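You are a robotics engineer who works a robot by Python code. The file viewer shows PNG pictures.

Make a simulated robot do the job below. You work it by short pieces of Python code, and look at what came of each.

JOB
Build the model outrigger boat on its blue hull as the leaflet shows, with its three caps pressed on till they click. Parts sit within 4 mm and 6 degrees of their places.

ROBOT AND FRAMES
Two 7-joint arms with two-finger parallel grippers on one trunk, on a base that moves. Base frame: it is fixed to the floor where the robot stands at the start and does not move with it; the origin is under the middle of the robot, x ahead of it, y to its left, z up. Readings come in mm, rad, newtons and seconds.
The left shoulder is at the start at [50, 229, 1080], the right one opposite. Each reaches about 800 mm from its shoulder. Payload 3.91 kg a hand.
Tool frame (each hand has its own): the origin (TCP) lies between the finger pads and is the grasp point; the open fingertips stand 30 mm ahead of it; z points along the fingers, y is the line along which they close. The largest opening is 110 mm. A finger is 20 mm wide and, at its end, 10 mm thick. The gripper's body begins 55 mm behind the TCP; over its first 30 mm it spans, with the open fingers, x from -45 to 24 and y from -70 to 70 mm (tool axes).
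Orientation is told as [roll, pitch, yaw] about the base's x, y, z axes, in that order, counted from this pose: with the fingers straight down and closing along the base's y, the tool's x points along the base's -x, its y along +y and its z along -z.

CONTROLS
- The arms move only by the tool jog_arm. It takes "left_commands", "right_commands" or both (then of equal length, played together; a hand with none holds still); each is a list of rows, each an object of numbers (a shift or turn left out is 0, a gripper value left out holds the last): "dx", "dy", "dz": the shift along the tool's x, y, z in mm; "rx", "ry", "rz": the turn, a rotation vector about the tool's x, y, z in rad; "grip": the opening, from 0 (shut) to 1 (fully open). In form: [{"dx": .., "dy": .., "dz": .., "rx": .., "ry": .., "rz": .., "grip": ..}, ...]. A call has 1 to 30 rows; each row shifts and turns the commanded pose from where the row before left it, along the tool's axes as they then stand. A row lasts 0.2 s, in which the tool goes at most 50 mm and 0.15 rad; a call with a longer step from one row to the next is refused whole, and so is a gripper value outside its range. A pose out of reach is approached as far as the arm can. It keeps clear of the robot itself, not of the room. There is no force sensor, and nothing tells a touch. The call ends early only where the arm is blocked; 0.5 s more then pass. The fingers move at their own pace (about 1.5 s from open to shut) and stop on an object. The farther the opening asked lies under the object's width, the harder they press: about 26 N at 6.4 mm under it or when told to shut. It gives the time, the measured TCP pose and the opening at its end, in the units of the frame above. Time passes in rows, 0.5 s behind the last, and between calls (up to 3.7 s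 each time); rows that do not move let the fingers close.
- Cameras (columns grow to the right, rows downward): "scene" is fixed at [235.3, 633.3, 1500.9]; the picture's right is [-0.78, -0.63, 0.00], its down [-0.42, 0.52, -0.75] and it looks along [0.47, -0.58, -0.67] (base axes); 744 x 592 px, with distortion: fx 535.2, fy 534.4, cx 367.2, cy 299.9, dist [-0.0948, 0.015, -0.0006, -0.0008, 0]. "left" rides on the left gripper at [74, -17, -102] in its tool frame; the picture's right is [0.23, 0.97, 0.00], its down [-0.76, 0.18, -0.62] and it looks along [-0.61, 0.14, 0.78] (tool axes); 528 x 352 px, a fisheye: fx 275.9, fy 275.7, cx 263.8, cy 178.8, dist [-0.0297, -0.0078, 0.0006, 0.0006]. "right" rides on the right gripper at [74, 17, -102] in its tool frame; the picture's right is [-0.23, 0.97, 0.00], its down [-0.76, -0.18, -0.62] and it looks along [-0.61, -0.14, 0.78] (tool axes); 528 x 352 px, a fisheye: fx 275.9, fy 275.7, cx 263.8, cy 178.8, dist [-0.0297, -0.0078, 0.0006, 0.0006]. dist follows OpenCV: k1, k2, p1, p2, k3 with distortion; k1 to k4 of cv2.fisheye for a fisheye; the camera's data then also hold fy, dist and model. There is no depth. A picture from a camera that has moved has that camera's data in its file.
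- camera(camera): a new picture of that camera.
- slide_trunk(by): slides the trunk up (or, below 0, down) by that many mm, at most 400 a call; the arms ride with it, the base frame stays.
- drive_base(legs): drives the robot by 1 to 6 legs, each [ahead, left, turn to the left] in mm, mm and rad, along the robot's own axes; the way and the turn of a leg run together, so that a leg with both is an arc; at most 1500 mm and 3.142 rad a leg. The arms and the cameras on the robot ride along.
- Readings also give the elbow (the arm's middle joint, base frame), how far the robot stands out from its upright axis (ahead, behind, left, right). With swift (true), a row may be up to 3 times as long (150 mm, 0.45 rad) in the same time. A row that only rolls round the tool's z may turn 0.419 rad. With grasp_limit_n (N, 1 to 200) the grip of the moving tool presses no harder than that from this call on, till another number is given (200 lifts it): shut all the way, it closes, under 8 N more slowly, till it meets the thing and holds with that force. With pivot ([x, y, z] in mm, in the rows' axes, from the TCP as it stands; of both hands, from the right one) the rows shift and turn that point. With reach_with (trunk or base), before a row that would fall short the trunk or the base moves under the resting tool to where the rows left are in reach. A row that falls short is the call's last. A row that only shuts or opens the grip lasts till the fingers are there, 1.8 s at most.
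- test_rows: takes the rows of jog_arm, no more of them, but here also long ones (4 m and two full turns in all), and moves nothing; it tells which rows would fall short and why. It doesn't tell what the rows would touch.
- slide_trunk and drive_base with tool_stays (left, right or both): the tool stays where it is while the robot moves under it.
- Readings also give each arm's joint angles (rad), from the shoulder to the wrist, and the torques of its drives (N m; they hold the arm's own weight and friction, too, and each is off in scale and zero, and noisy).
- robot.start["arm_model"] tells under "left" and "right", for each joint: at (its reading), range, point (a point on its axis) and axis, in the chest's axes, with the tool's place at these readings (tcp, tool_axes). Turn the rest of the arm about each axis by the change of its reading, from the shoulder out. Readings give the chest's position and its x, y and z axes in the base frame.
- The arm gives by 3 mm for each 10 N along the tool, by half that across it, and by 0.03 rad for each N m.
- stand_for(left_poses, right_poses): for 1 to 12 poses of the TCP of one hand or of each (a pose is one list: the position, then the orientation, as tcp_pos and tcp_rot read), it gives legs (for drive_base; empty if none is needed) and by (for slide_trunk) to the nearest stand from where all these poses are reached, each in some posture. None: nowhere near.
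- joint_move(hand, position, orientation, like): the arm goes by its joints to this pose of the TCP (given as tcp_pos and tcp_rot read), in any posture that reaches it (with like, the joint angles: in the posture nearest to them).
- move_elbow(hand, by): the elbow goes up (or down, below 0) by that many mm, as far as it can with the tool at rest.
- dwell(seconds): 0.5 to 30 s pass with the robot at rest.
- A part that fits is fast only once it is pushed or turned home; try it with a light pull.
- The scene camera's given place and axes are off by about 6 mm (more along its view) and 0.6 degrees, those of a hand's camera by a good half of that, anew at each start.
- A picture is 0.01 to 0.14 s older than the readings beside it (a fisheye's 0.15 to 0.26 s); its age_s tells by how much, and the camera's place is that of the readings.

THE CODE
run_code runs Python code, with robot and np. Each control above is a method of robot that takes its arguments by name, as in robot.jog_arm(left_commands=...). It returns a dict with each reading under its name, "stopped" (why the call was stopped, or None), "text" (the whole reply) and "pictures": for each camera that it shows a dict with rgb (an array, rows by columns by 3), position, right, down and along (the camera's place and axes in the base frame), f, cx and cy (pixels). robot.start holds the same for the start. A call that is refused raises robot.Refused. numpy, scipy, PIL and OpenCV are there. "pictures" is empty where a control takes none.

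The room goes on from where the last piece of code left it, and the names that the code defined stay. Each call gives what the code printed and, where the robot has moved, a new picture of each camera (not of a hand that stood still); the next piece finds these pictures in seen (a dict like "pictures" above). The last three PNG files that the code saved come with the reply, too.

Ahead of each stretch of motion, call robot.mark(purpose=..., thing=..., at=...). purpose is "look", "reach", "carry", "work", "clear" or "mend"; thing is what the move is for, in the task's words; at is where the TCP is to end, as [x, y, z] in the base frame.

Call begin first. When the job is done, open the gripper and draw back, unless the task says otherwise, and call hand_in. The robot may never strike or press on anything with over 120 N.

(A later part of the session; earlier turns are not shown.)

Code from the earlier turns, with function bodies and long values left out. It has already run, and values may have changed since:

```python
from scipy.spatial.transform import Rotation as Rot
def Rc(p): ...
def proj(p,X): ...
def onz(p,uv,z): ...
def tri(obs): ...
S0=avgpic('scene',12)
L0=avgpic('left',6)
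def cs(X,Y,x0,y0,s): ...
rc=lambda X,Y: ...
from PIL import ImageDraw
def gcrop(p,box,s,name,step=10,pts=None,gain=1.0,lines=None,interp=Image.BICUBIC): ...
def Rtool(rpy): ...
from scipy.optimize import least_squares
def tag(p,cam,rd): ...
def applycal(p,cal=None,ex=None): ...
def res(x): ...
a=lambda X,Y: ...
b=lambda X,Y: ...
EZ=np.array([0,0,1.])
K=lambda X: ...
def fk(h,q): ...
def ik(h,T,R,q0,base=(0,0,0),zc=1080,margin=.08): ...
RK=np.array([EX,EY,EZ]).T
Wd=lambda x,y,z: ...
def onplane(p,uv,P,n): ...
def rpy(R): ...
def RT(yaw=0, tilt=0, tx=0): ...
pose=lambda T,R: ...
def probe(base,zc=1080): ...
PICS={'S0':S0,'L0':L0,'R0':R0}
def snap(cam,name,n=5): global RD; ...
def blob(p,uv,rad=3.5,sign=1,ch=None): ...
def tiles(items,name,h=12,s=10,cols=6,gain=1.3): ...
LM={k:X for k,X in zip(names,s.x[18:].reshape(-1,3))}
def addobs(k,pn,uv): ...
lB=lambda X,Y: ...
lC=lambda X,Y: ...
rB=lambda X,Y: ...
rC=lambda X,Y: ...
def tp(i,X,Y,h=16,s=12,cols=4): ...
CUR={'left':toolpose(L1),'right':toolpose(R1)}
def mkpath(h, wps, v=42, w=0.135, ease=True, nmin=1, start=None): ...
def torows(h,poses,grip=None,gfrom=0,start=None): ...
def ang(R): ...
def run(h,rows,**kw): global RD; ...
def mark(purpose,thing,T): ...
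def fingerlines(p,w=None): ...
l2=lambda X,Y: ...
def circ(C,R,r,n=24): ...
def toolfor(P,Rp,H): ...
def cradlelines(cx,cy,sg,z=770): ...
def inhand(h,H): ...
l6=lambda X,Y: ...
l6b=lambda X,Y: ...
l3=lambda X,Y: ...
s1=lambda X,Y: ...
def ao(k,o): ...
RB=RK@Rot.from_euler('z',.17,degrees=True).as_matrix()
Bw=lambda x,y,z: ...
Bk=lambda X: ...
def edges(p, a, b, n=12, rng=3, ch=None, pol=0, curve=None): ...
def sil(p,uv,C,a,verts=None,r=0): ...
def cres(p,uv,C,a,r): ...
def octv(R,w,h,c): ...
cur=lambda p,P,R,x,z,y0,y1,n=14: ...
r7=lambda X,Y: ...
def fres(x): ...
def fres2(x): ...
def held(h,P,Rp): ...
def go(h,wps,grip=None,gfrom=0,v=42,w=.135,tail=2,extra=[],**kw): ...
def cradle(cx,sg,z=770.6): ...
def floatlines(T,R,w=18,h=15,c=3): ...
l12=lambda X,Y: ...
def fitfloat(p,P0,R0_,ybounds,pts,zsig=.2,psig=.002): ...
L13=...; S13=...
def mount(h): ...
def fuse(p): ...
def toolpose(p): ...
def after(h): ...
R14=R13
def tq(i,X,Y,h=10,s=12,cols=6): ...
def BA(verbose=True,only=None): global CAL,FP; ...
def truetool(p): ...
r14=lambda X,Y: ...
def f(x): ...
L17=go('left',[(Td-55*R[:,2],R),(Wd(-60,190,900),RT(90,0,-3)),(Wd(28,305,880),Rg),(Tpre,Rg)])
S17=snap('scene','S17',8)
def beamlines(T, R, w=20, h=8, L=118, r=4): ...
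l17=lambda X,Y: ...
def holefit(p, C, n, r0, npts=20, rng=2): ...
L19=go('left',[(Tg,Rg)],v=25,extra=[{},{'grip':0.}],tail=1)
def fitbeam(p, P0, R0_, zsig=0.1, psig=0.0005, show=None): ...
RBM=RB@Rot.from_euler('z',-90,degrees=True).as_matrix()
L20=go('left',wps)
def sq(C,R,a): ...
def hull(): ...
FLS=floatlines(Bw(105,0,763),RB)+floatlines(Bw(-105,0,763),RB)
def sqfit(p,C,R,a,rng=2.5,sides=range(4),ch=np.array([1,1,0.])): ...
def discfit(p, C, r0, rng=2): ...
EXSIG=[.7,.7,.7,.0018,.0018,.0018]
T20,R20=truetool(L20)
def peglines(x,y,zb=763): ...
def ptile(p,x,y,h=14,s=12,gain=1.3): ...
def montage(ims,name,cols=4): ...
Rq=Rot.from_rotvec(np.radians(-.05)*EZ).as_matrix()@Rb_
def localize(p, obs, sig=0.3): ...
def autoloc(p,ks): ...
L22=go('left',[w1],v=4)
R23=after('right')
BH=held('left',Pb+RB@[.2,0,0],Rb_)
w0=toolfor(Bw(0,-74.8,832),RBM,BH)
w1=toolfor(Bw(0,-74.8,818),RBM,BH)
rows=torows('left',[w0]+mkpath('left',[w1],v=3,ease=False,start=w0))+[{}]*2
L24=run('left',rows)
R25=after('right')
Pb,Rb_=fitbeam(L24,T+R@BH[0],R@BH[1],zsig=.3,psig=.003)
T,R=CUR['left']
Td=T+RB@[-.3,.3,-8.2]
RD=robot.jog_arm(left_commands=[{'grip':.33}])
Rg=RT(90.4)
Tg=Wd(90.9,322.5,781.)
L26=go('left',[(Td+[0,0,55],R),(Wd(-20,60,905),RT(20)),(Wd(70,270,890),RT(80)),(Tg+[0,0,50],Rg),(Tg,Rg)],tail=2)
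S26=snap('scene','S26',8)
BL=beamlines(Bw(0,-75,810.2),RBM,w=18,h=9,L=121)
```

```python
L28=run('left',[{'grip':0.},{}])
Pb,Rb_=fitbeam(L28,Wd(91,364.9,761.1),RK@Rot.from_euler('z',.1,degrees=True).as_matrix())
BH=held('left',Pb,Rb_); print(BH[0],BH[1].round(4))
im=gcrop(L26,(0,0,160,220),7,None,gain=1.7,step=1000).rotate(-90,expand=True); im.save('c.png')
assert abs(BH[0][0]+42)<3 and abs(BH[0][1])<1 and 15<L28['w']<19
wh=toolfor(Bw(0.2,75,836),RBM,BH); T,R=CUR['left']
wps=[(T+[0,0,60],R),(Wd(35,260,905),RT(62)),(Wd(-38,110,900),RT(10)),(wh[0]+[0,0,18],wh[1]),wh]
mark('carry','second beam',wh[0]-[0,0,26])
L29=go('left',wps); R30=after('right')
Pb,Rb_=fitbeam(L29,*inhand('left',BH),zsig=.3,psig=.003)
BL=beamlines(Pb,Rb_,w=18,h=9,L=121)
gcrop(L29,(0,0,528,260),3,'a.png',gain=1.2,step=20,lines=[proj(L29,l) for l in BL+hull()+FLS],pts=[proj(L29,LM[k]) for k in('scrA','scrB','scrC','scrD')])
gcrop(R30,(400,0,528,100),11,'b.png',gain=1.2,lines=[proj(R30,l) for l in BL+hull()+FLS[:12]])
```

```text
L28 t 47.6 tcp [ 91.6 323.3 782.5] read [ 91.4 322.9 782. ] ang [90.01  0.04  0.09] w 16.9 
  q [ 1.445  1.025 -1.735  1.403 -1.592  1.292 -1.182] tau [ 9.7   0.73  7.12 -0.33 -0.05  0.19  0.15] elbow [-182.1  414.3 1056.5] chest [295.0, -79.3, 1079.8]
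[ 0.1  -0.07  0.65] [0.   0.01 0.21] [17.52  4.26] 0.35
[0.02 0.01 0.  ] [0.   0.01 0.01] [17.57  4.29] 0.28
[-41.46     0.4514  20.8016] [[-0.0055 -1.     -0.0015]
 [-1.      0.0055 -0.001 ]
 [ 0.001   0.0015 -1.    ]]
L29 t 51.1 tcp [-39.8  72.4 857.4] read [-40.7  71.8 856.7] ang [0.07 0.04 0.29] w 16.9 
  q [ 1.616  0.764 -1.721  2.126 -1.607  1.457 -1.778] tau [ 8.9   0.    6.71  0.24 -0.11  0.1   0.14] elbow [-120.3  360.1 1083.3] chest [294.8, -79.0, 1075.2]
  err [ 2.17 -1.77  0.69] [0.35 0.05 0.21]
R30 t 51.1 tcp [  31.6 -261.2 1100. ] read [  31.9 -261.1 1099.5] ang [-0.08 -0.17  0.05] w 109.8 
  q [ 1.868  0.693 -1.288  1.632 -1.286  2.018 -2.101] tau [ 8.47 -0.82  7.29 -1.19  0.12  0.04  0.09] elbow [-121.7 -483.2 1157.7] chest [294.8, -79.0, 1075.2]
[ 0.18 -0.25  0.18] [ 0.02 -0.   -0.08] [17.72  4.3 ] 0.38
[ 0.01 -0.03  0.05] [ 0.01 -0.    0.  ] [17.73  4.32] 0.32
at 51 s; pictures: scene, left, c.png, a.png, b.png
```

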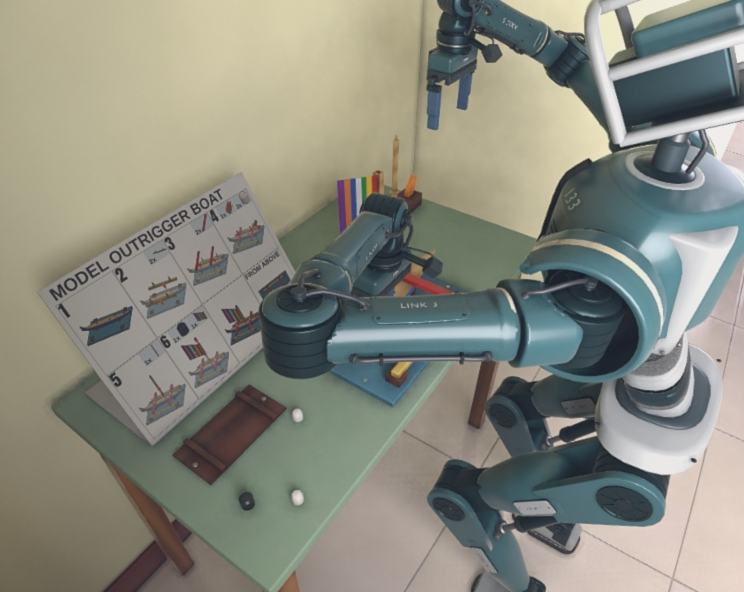

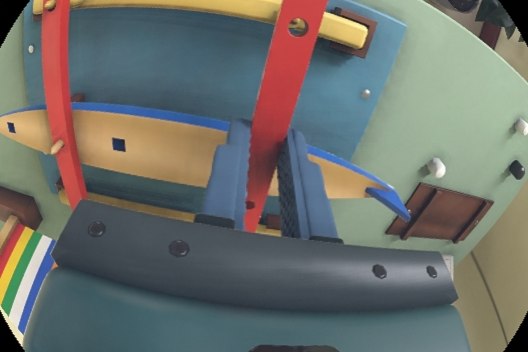

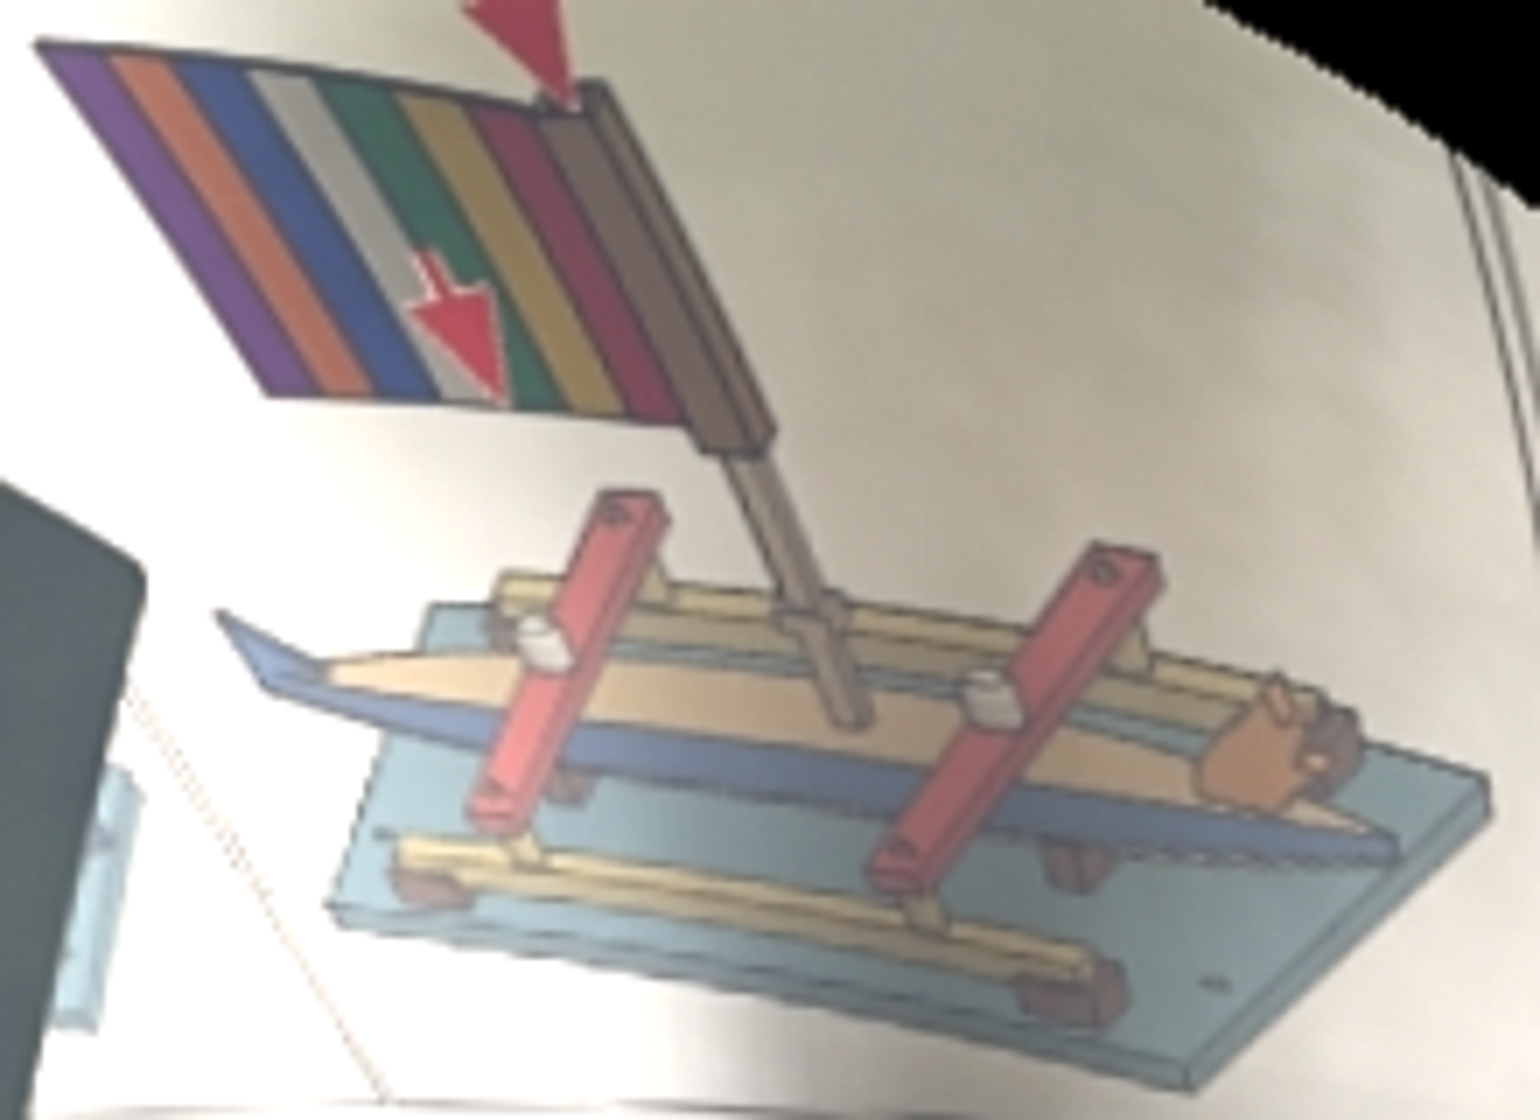

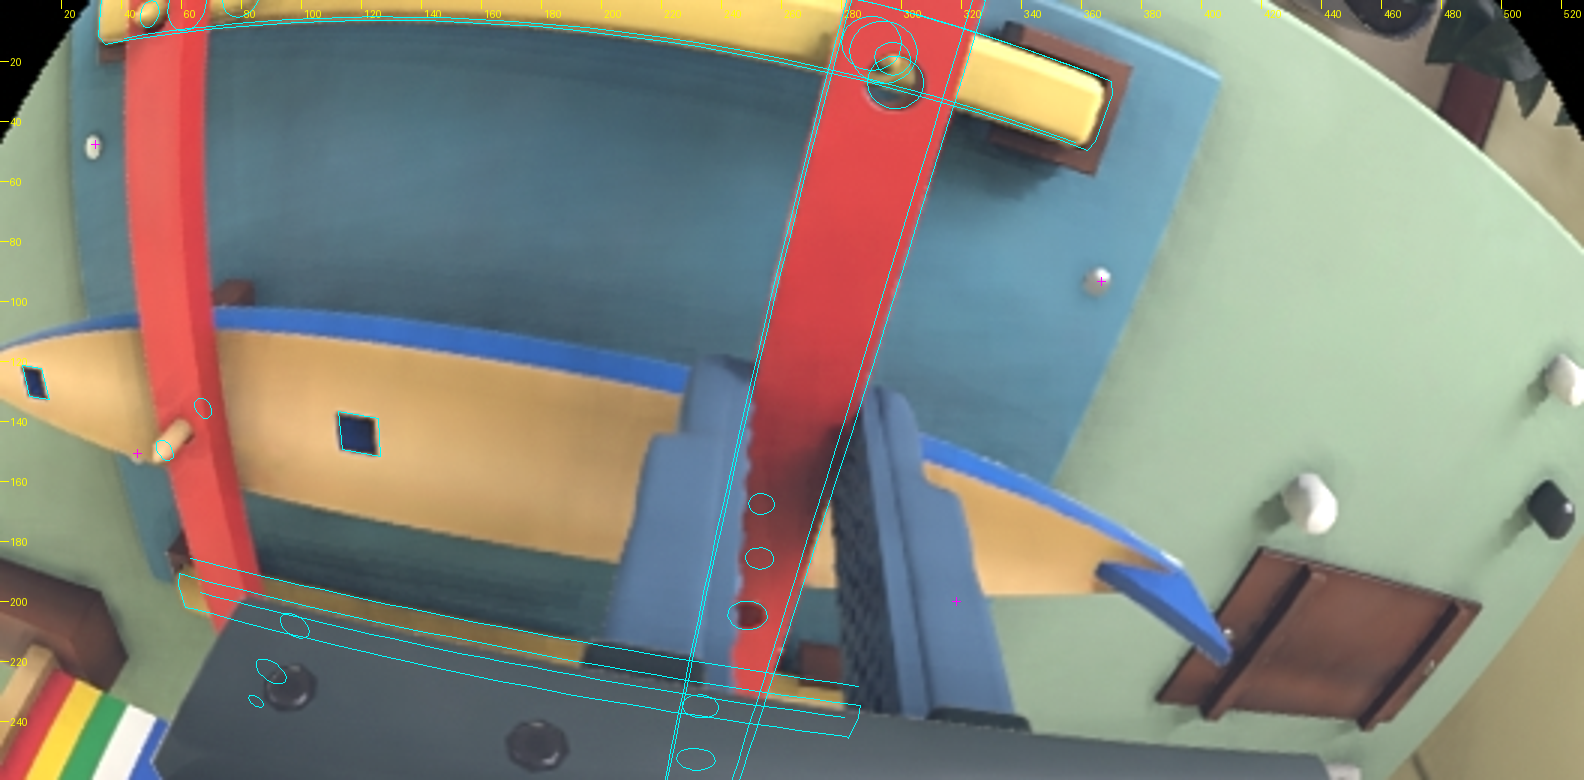

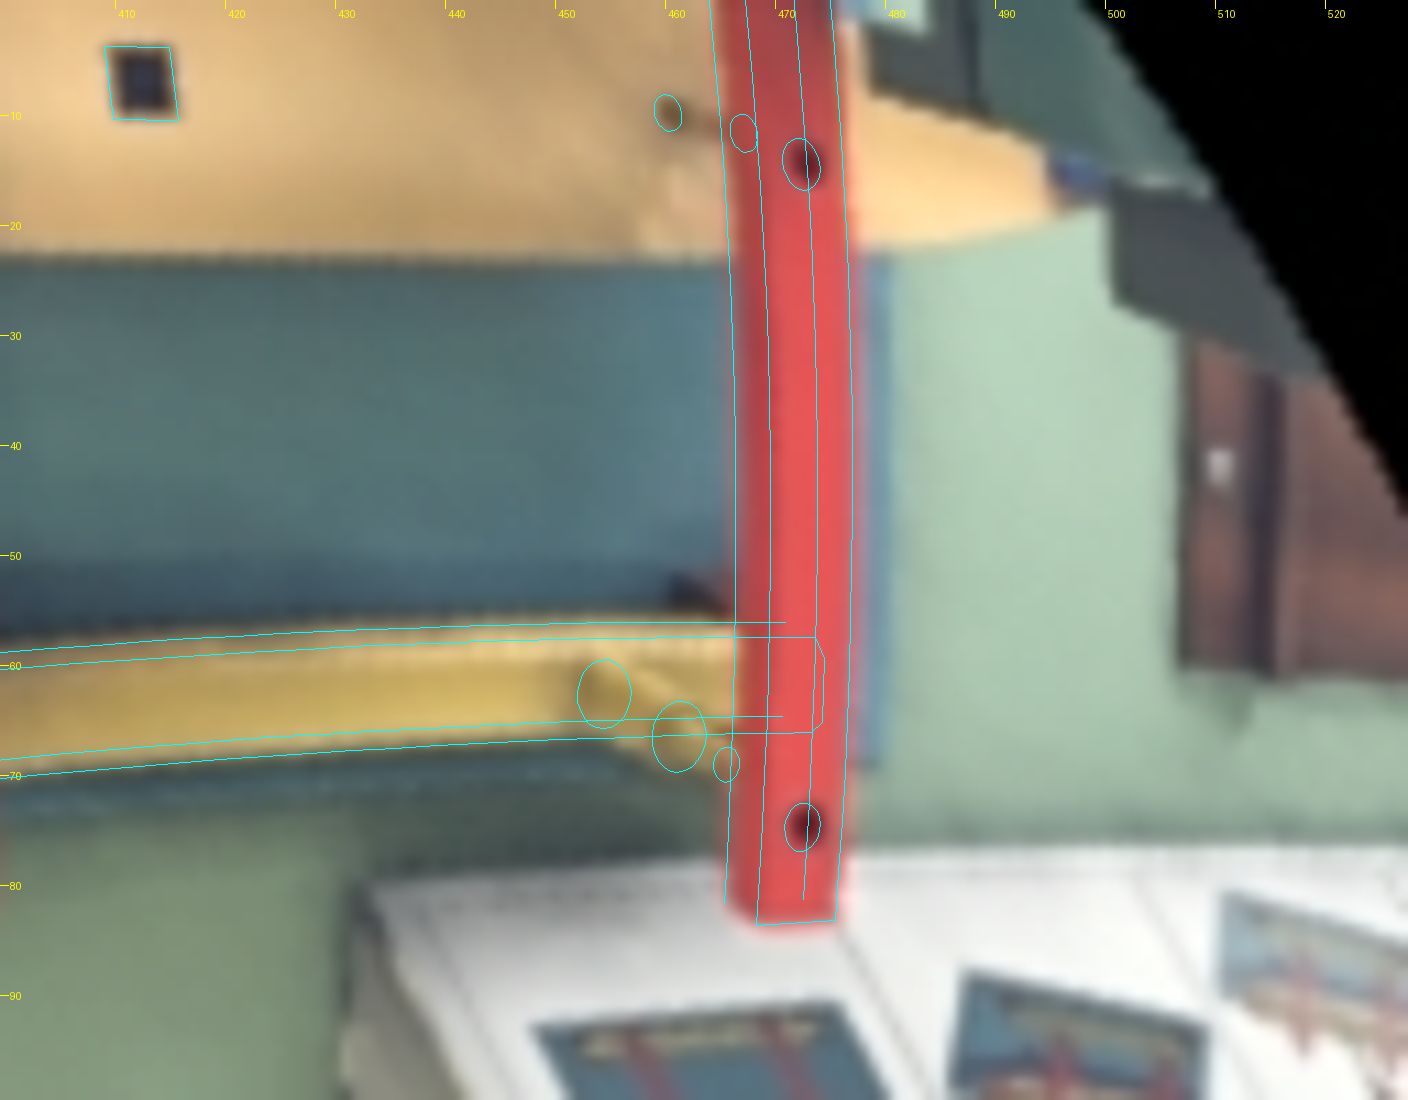

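```python
BH=held('left',Pb,Rb_)
T,R=autoloc(L29,['bowhole','masthole','scrD','scrA'])
Pb,Rb_=inhand('left',BH)
for y in(-105,0,105): print('hole(L)',y,Bk(Pb+Rb_@[0,y,0]))
autoloc(R30,['bowhole','masthole','scrC'])
for y,r0 in((0,3.5),(105,4.25)):
    uv=blob(R30,proj(R30,Pb+Rb_@[0,y,0]),3.2,-1,(1,0,0)); print('hole(R)',y,Bk(onz(R30,uv,(Pb+Rb_@[0,y,0])[2])))
gcrop(L29,(270,0,385,65),13,'a.png',gain=1.3,step=5,lines=[proj(L29,l) for l in peglines(-105,75)[2:]+FLS+cradle(-105,1,770)])
gcrop(L29,(35,0,85,165),7,'b.png',gain=1.3,step=5,lines=[proj(L29,l) for l in peglines(-105,-75)[2:]+hull()+beamlines(Bw(0,-75,810.2),RBM,w=18,h=9,L=121)])
```

```text
localize [-0.45  0.88 -0.01] [0.02 0.02 0.05] res [-0.1 -0.2  0.1  0.4  0.  -0.1 -0.  -0.1]
localize [-0.44  0.87 -0.03] [0.02 0.01 0.05] res [-0.1 -0.1  0.1  0.4  0.  -0.1 -0.  -0.1]
hole(L) -105 [-103.43   74.01  836.89]
hole(L) 0 [  1.57  74.21 836.79]
hole(L) 105 [106.57  74.4  836.7 ]
localize [ 0.19 -0.06 -0.08] [-0.04 -0.   -0.01] res [ 0.  -0.  -0.1 -0.   0.1  0.1]
localize [ 0.19 -0.06 -0.08] [-0.04 -0.   -0.01] res [ 0.  -0.  -0.1 -0.   0.1  0.1]
hole(R) 0 [  1.95  74.39 836.79]
hole(R) 105 [107.24  74.79 836.7 ]
at 51 s; pictures: a.png, b.png
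```

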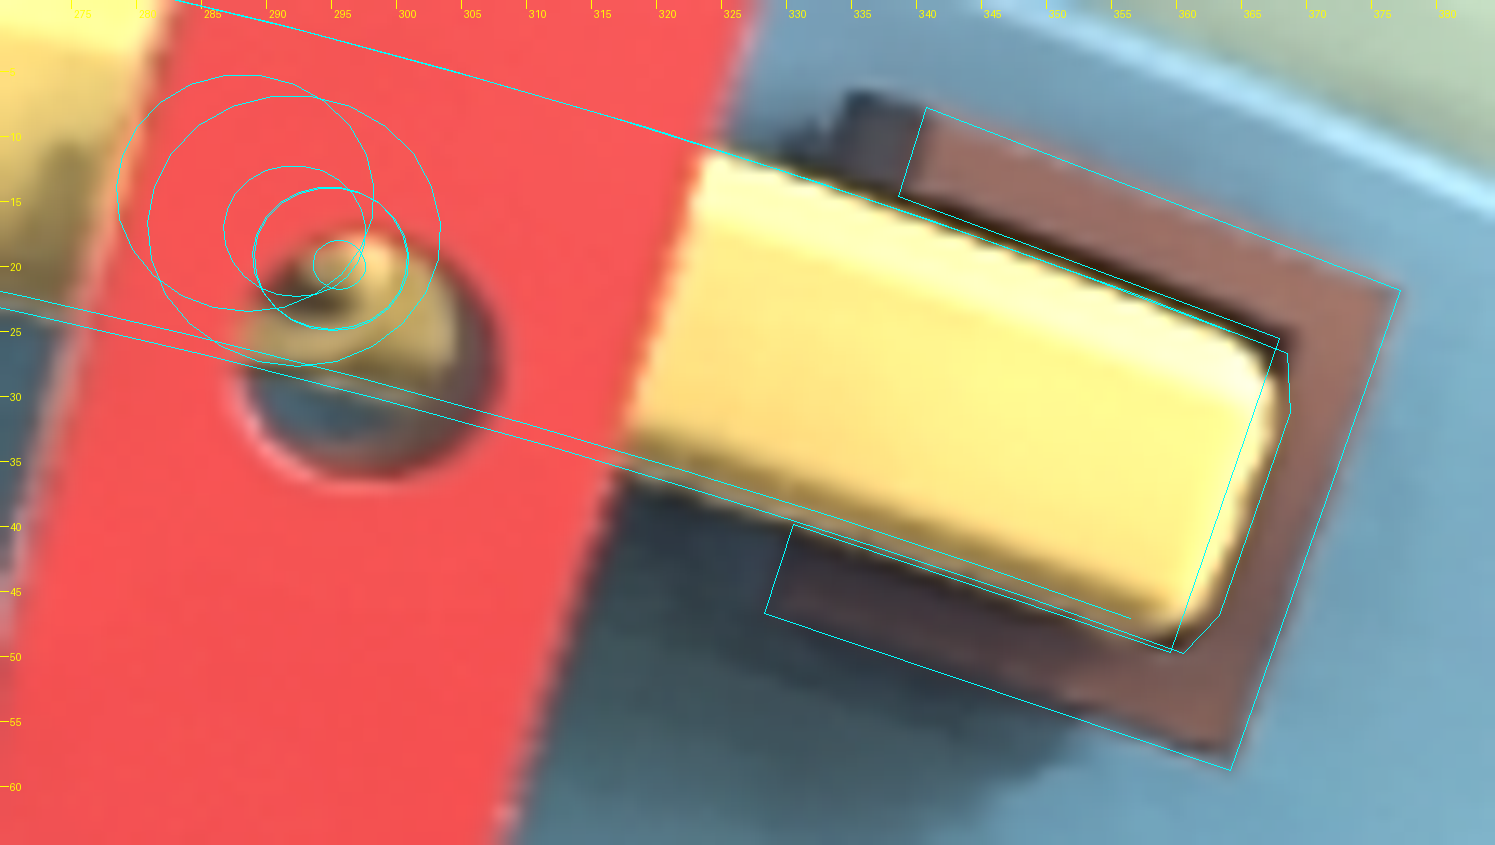

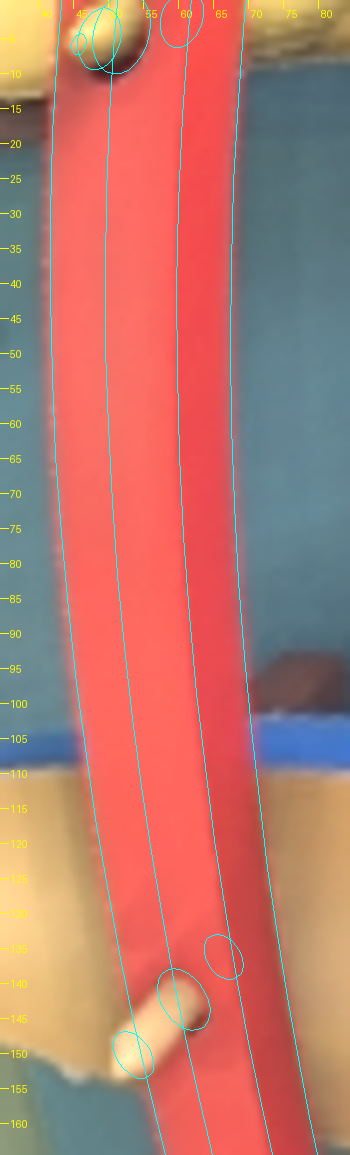

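```python
w0=toolfor(Bw(0.25,74.75,833.5),RBM,BH); w1=toolfor(Bw(0.25,74.75,818),RBM,BH)
mark('carry','second beam',w1[0]-[0,0,8])
rows=torows('left',mkpath('left',[w0],v=2,ease=False)+mkpath('left',[w1],v=3,ease=False,start=w0))+[{}]*2
L31=run('left',rows); R32=after('right')
T,R=autoloc(L31,['masthole','scrD','scrA']); print(K(T),K(w1[0]))
Pb,Rb_=fitbeam(L31,T+R@BH[0],R@BH[1],zsig=.3,psig=.003)
for y in(-105,0,105): print('hole(L)',y,Bk(Pb+Rb_@[0,y,0]))
BL=beamlines(Pb,Rb_,w=18,h=9,L=121)
gcrop(L31,(220,0,350,240),5,'a.png',gain=1.3,lines=[proj(L31,l) for l in BL])
gcrop(R32,(420,0,520,100),11,'b.png',gain=1.2,lines=[proj(R32,l) for l in BL])
```

```text
L31 t 53.2 tcp [-41.6  74.7 837.5] read [-41.4  74.5 837.1] ang [ 0.16 -0.15 -0.45] w 16.9 
  q [ 1.574  0.771 -1.744  2.124 -1.655  1.417 -1.78 ] tau [ 9.29 -0.98  6.86  0.44 -0.02  0.2   0.15] elbow [-119.3  362.8 1072.1] chest [294.8, -78.9, 1075.2]
R32 t 53.2 tcp [  31.6 -261.1 1100. ] read [  31.9 -261.  1099.5] ang [-0.08 -0.17  0.05] w 109.8 
  q [ 1.868  0.693 -1.288  1.632 -1.286  2.018 -2.101] tau [ 8.74 -1.09  7.28 -1.49  0.1   0.03  0.11] elbow [-121.7 -483.2 1157.7] chest [294.8, -78.9, 1075.2]
localize [ 0.02 -0.51 -0.23] [ 0.01 -0.02 -0.04] res [-0.   0.2  0.1 -0.1 -0.1 -0.2]
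localize [ 0.01 -0.5  -0.21] [ 0.01 -0.02 -0.04] res [-0.   0.2  0.1 -0.1 -0.1 -0.2]
[-41.6  74.2 837.2] [-41.6  74.1 838.5]
[ 0.15  0.06 -0.08] [ 0.01  0.   -0.14] [17.72  4.28] 1.07
[-0.03  0.09 -1.  ] [ 0.02  0.02 -0.07] [17.91  4.31] 0.58
hole(L) -105 [-104.68   74.68  815.81]
hole(L) 0 [  0.32  74.74 815.47]
hole(L) 105 [105.32  74.8  815.13]
at 53 s; pictures: scene, left, a.png, b.png
```

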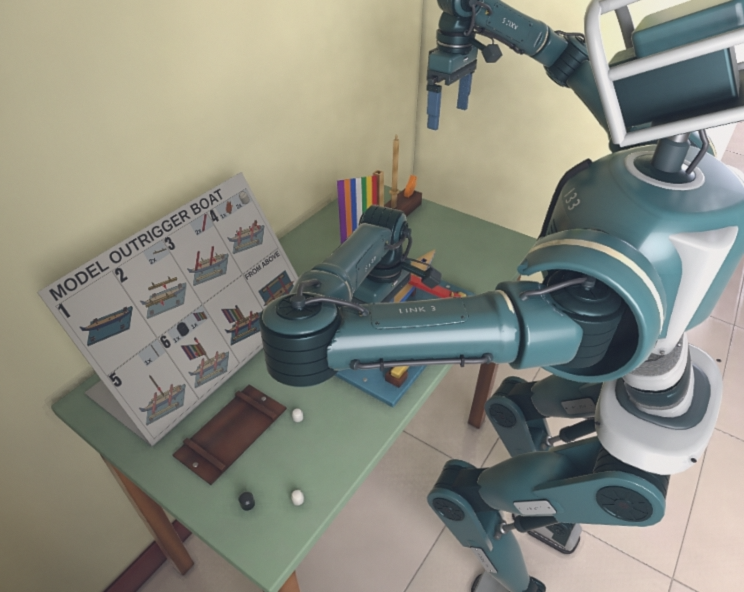

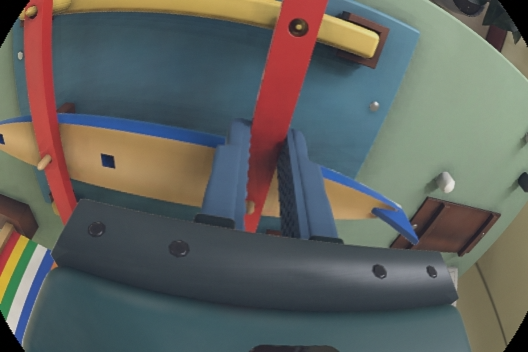

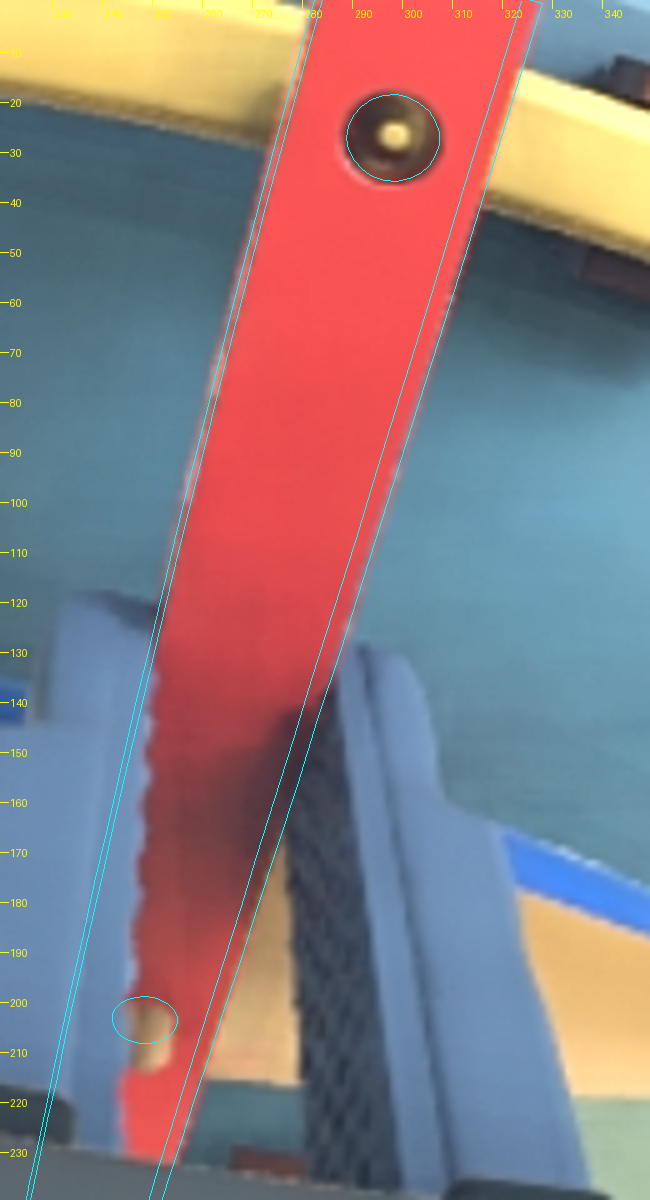

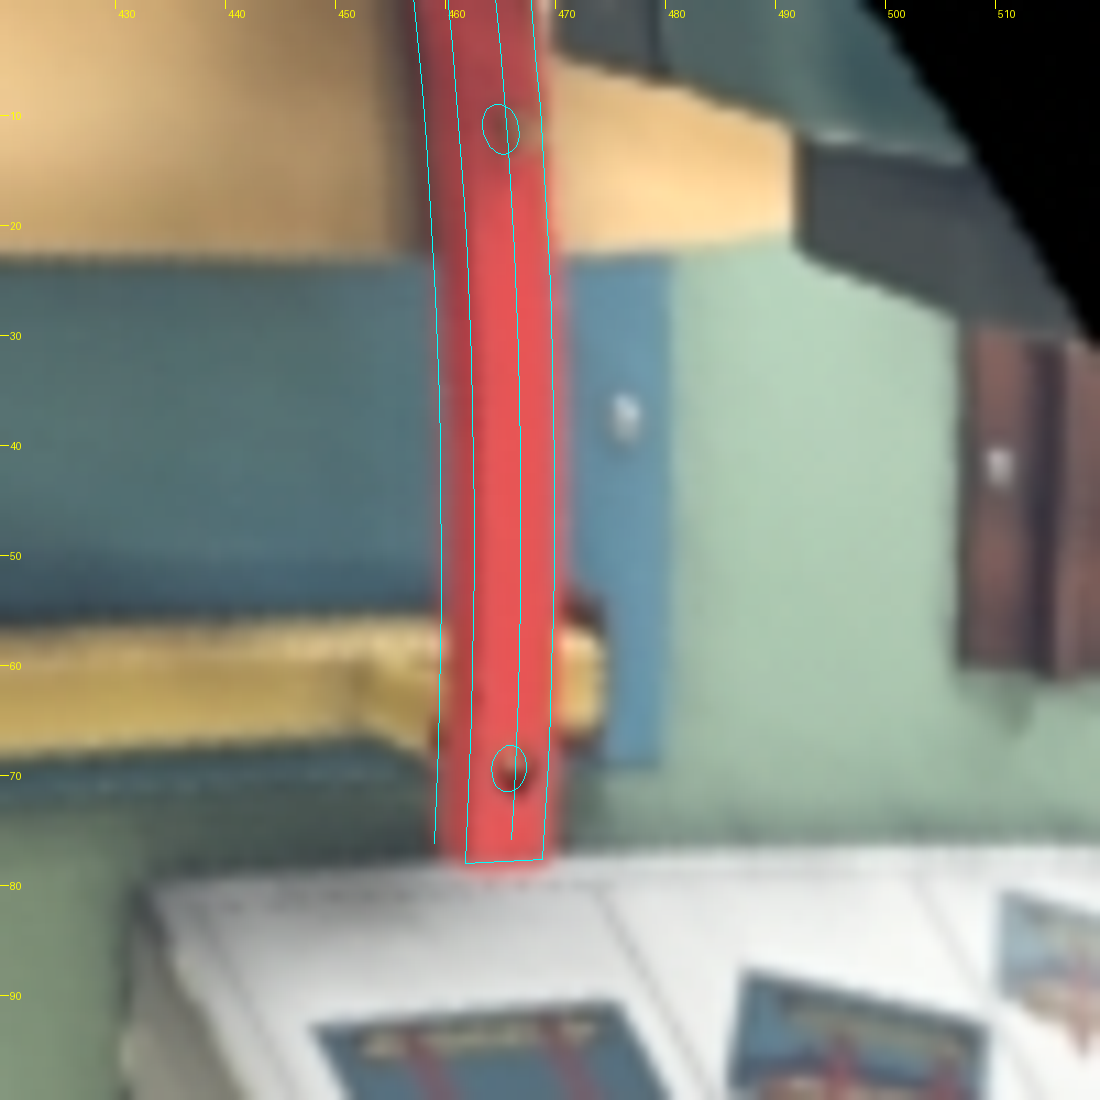

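```python
WC={'w1':Wd(-9.7,279,739),'w2':Wd(-106,394.5,739),'blk':Wd(-49.5,443.5,739)}
def caplines(C,r,h,r2,h2): return [circ(C,RK,r),circ(C+[0,0,h],RK,r),circ(C+[0,0,h2],RK,r2)]
def ctile(p,C,dims,h=16,gain=1.1):
    u,v=np.round(proj(p,C+[0,0,9])).astype(int); im=gcrop(p,(u-h,v-h,u+h,v+h),190/h,None,step=5,gain=gain,lines=[proj(p,l) for l in caplines(C,*dims)]); ImageDraw.Draw(im).text((40,360),p['name'],fill=(255,0,0)); return im
for n,p in PICS.items(): p['name']=n
wd=(8,15,6.5,18); bd=(9.5,18,6.5,23)
montage([ctile(L19,WC['w1'],wd,26),ctile(L26,WC['w1'],wd,26),ctile(L29,WC['w1'],wd),ctile(S0,WC['w1'],wd,12),ctile(L17,WC['w2'],wd,18),ctile(L0,WC['w2'],wd,12),ctile(S0,WC['w2'],wd,12),ctile(L31,WC['w1'],wd),ctile(S0,WC['blk'],bd,14,2),ctile(L0,WC['blk'],bd,12,2),ctile(L29,WC['blk'],bd,12,2)],'a.png')
```

```text
at 53 s; pictures: a.png
```

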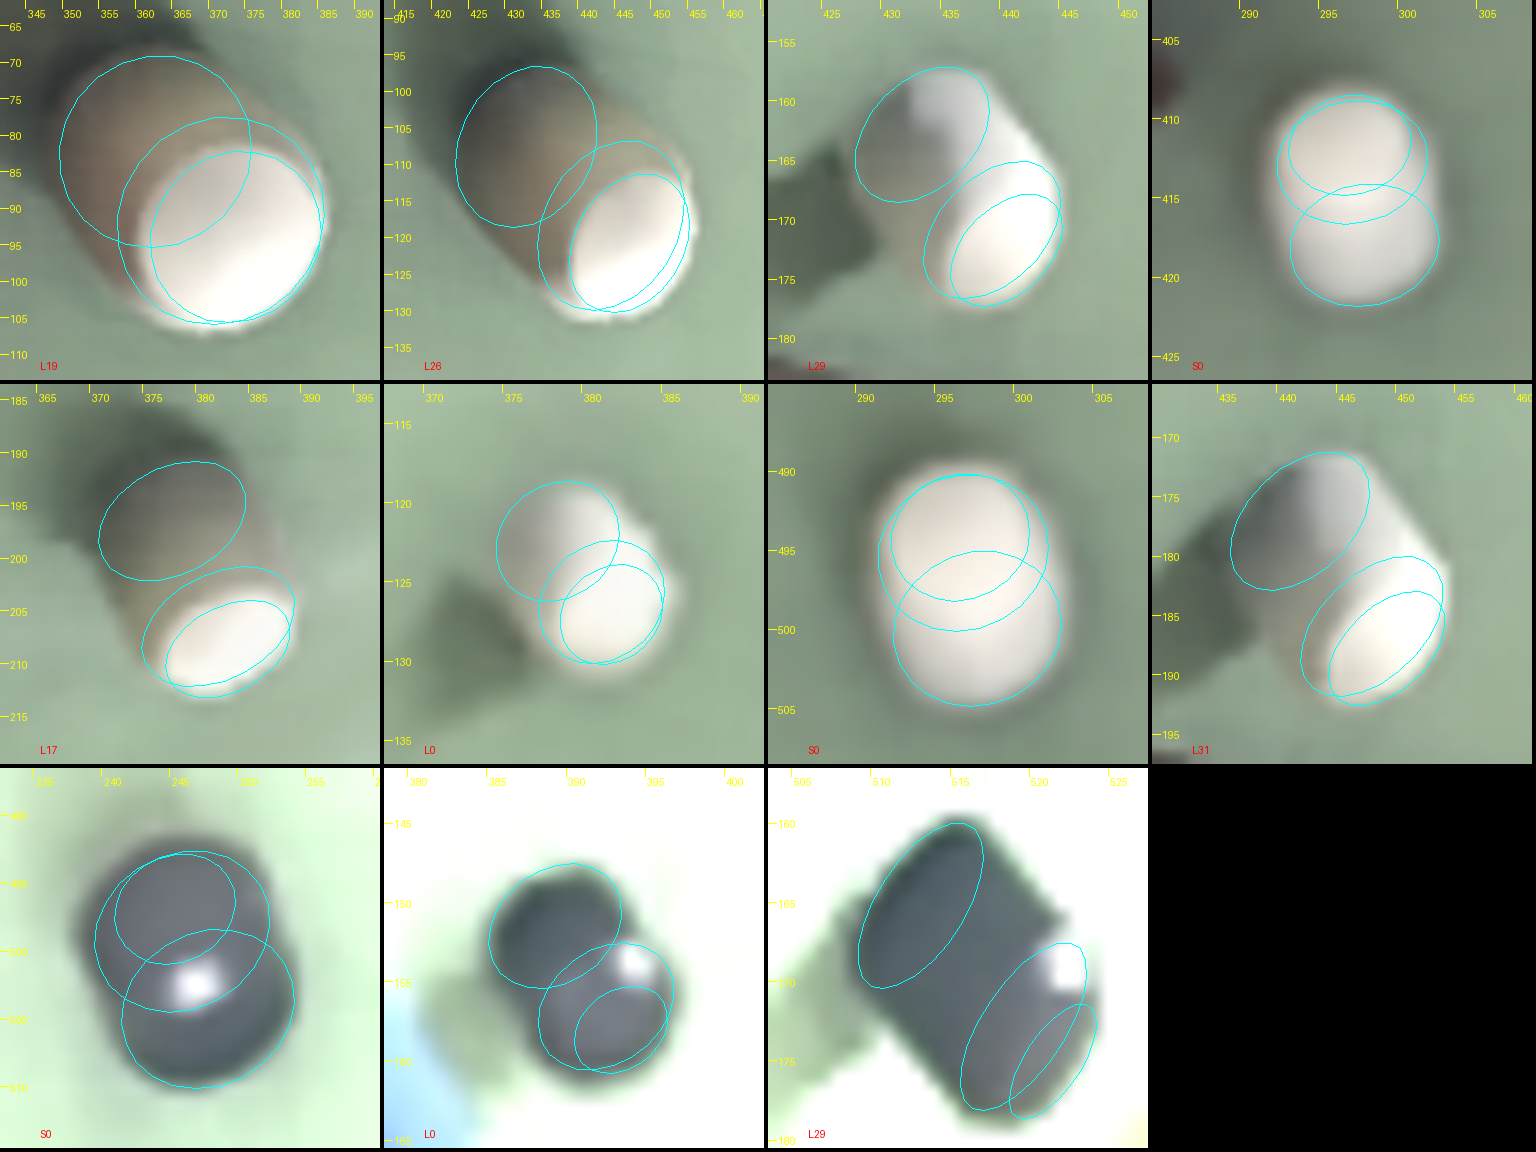

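```python
X,e=tri([(L29,cs(1229,660,0,0,3)),(S17,cs(282,775,280,240,7)),(L0,cs(823,488,100,90,5)),(L20,cs(1490,710,0,0,3))]); print('fin tip',K(X),e)
X,e=tri([(L29,cs(1183,565,0,0,3)),(S17,cs(297,880,280,240,7)),(L0,cs(822,410,100,90,5))]); print('stern',K(X),e)
gcrop(S13,(310,130,420,280),8,'a.png',gain=1.5)
T,R=toolpose(L13)
def box(T,R,x0,x1,y0,y1,z): return [T+R@v for v in([x0,y0,z],[x1,y0,z],[x1,y1,z],[x0,y1,z],[x0,y0,z])]
T,R=toolpose(R14)
gcrop(S17,(400,0,520,140),8,'b.png',gain=1.4,lines=[proj(S17,box(T,R,-24,24,-56,56,-55)),proj(S17,box(T,R,-24,24,-56,56,-110))])
```

```text
fin tip [ -0.7 197.8 830.9] [array([-0.2,  1.3]), array([0.5, 0.2]), array([ 0.5, -0.7]), array([-0.5,  0.9])]
stern [ -1.6 197.3 793.2] [array([-0.5,  0.2]), array([0.3, 0. ]), array([0.3, 0.1])]
at 53 s; pictures: a.png, b.png
```

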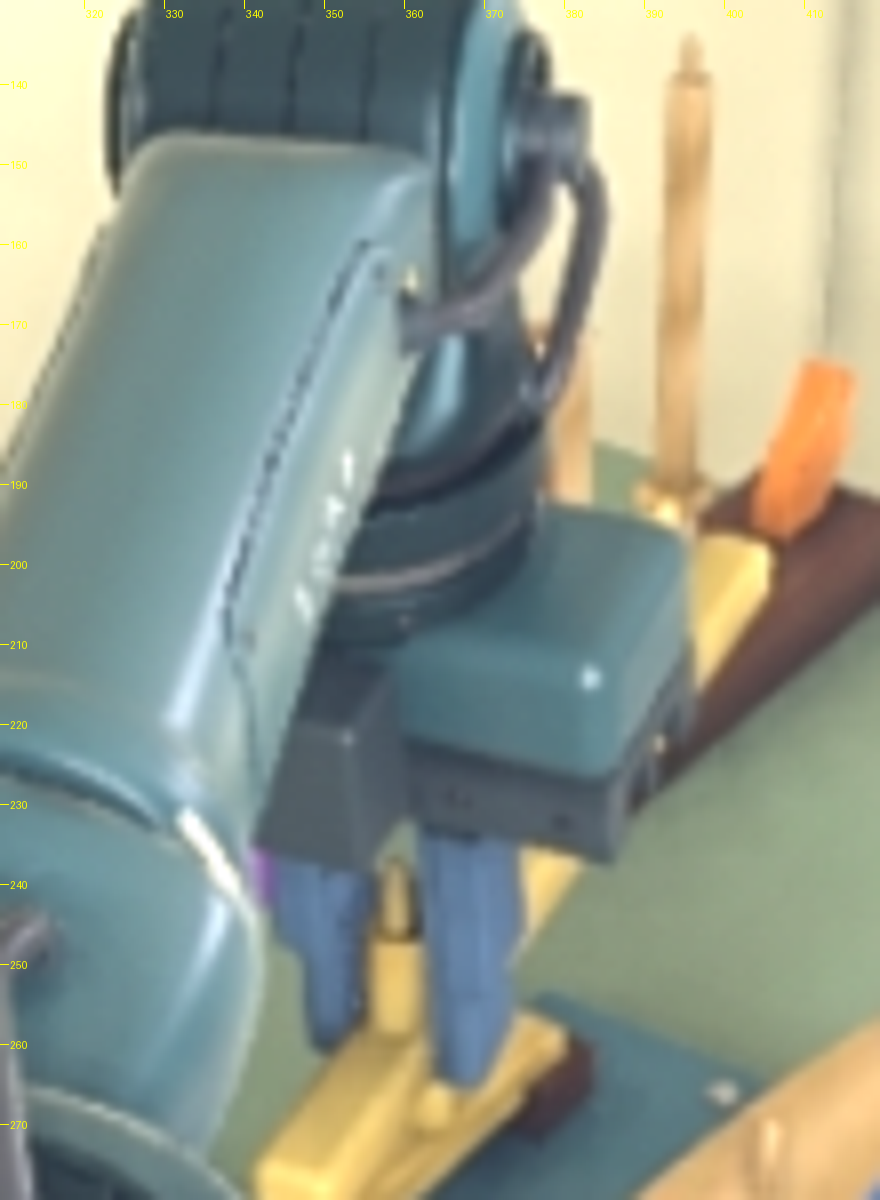

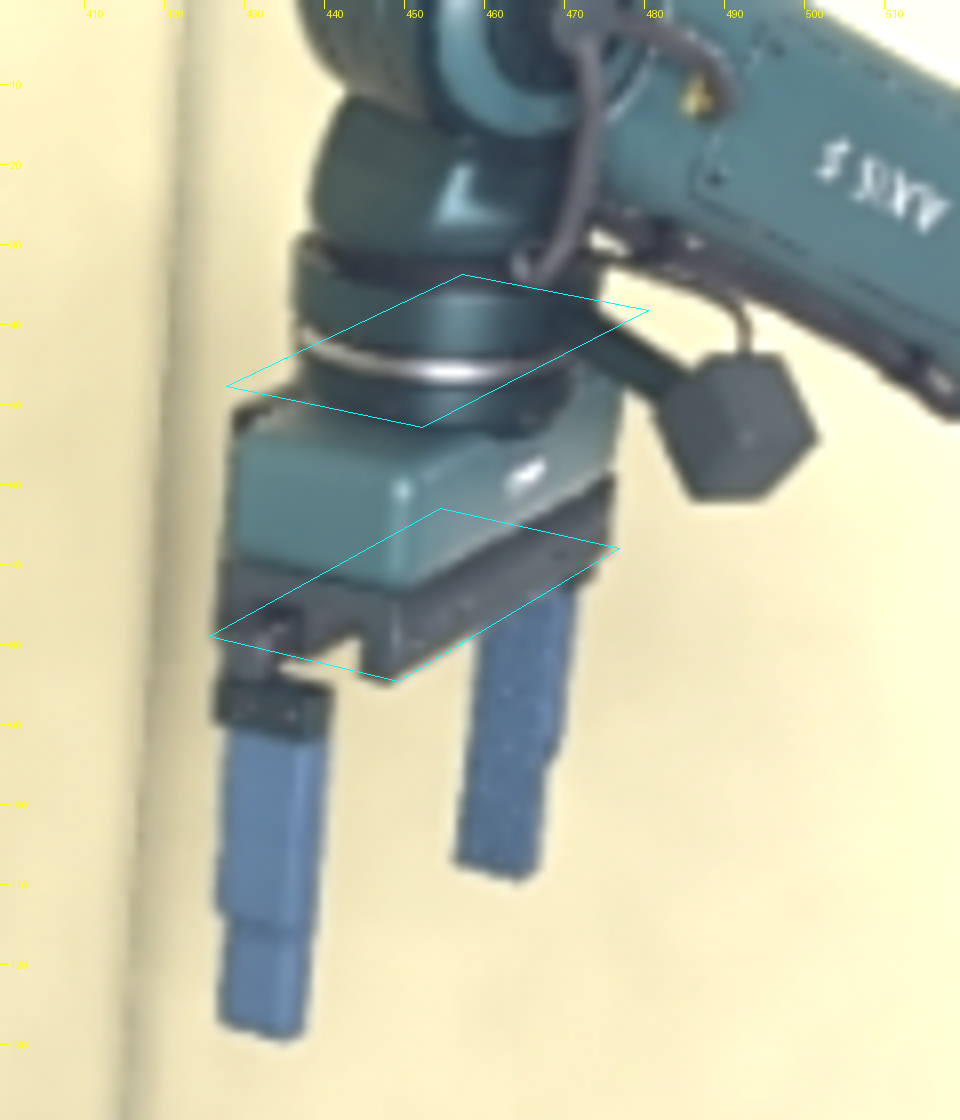

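```python
T,R=CUR['left']; Td=T+RB@[0,0,-7]
mark('carry','second beam',Td)
RD=robot.jog_arm(left_commands=torows('left',mkpath('left',[(Td,R)],v=4,ease=False))+[{}])
print(K(np.array(RD['left_tcp_pos'])),K(Td))
mark('clear','second beam',Td+[0,0,60])
RD=robot.jog_arm(left_commands=[{'grip':.33}]); CUR['left']=(Td,R)
Rg=RT(0); Tg=Wd(-9.6,279.1,773.5)
mark('reach','first white cap',Tg)
L33=go('left',[(Td+[0,0,50],R),(Wd(-28,190,900),Rg),(Wd(-11,274,865),Rg),(Tg+[0,0,40],Rg),(Tg,Rg)],tail=2)
R34=after('right'); S33=snap('scene','S33',8)
wd=(8.5,15.5,7,18)
gcrop(L33,(200,80,330,210),8,'a.png',gain=1.2,lines=[proj(L33,l) for l in caplines(Wd(-9.6,279.1,739),*wd)])
BL=beamlines(Bw(0,-75,810.2),RBM,w=18,h=9,L=121)+beamlines(Bw(0,75,810.2),RBM,w=18,h=9,L=121)
gcrop(R34,(310,0,510,100),8,'b.png',gain=1.2,lines=[proj(R34,l) for l in BL])
```

```text
[-41.7  73.1 833.3] [-41.6  74.2 830.2]
L33 t 57.9 tcp [ -8.  277.3 774.4] read [ -8.3 277.8 773.9] ang [-0.24  0.21  0.19] w 35.8 
  q [ 1.428  1.232 -1.782  1.901 -1.738  1.26  -2.445] tau [ 7.45  0.62  6.86  0.38 -0.08  0.21  0.19] elbow [-239.9  444.3 1057. ] chest [293.6, -78.9, 1080.8]
  err [ 1.61 -1.85  0.93] [ 0.19 -0.21 -0.24]
R34 t 57.9 tcp [  31.  -260.3 1099.8] read [  30.6 -259.3 1099.1] ang [-0.08 -0.16  0.05] w 109.8 
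  q [ 1.859  0.698 -1.292  1.644 -1.292  2.007 -2.1  ] tau [ 8.63 -1.4   7.26 -1.25  0.11  0.06  0.08] elbow [-121.5 -482.6 1157.4] chest [293.6, -78.9, 1080.8]
at 58 s; pictures: scene, left, a.png, b.png
```

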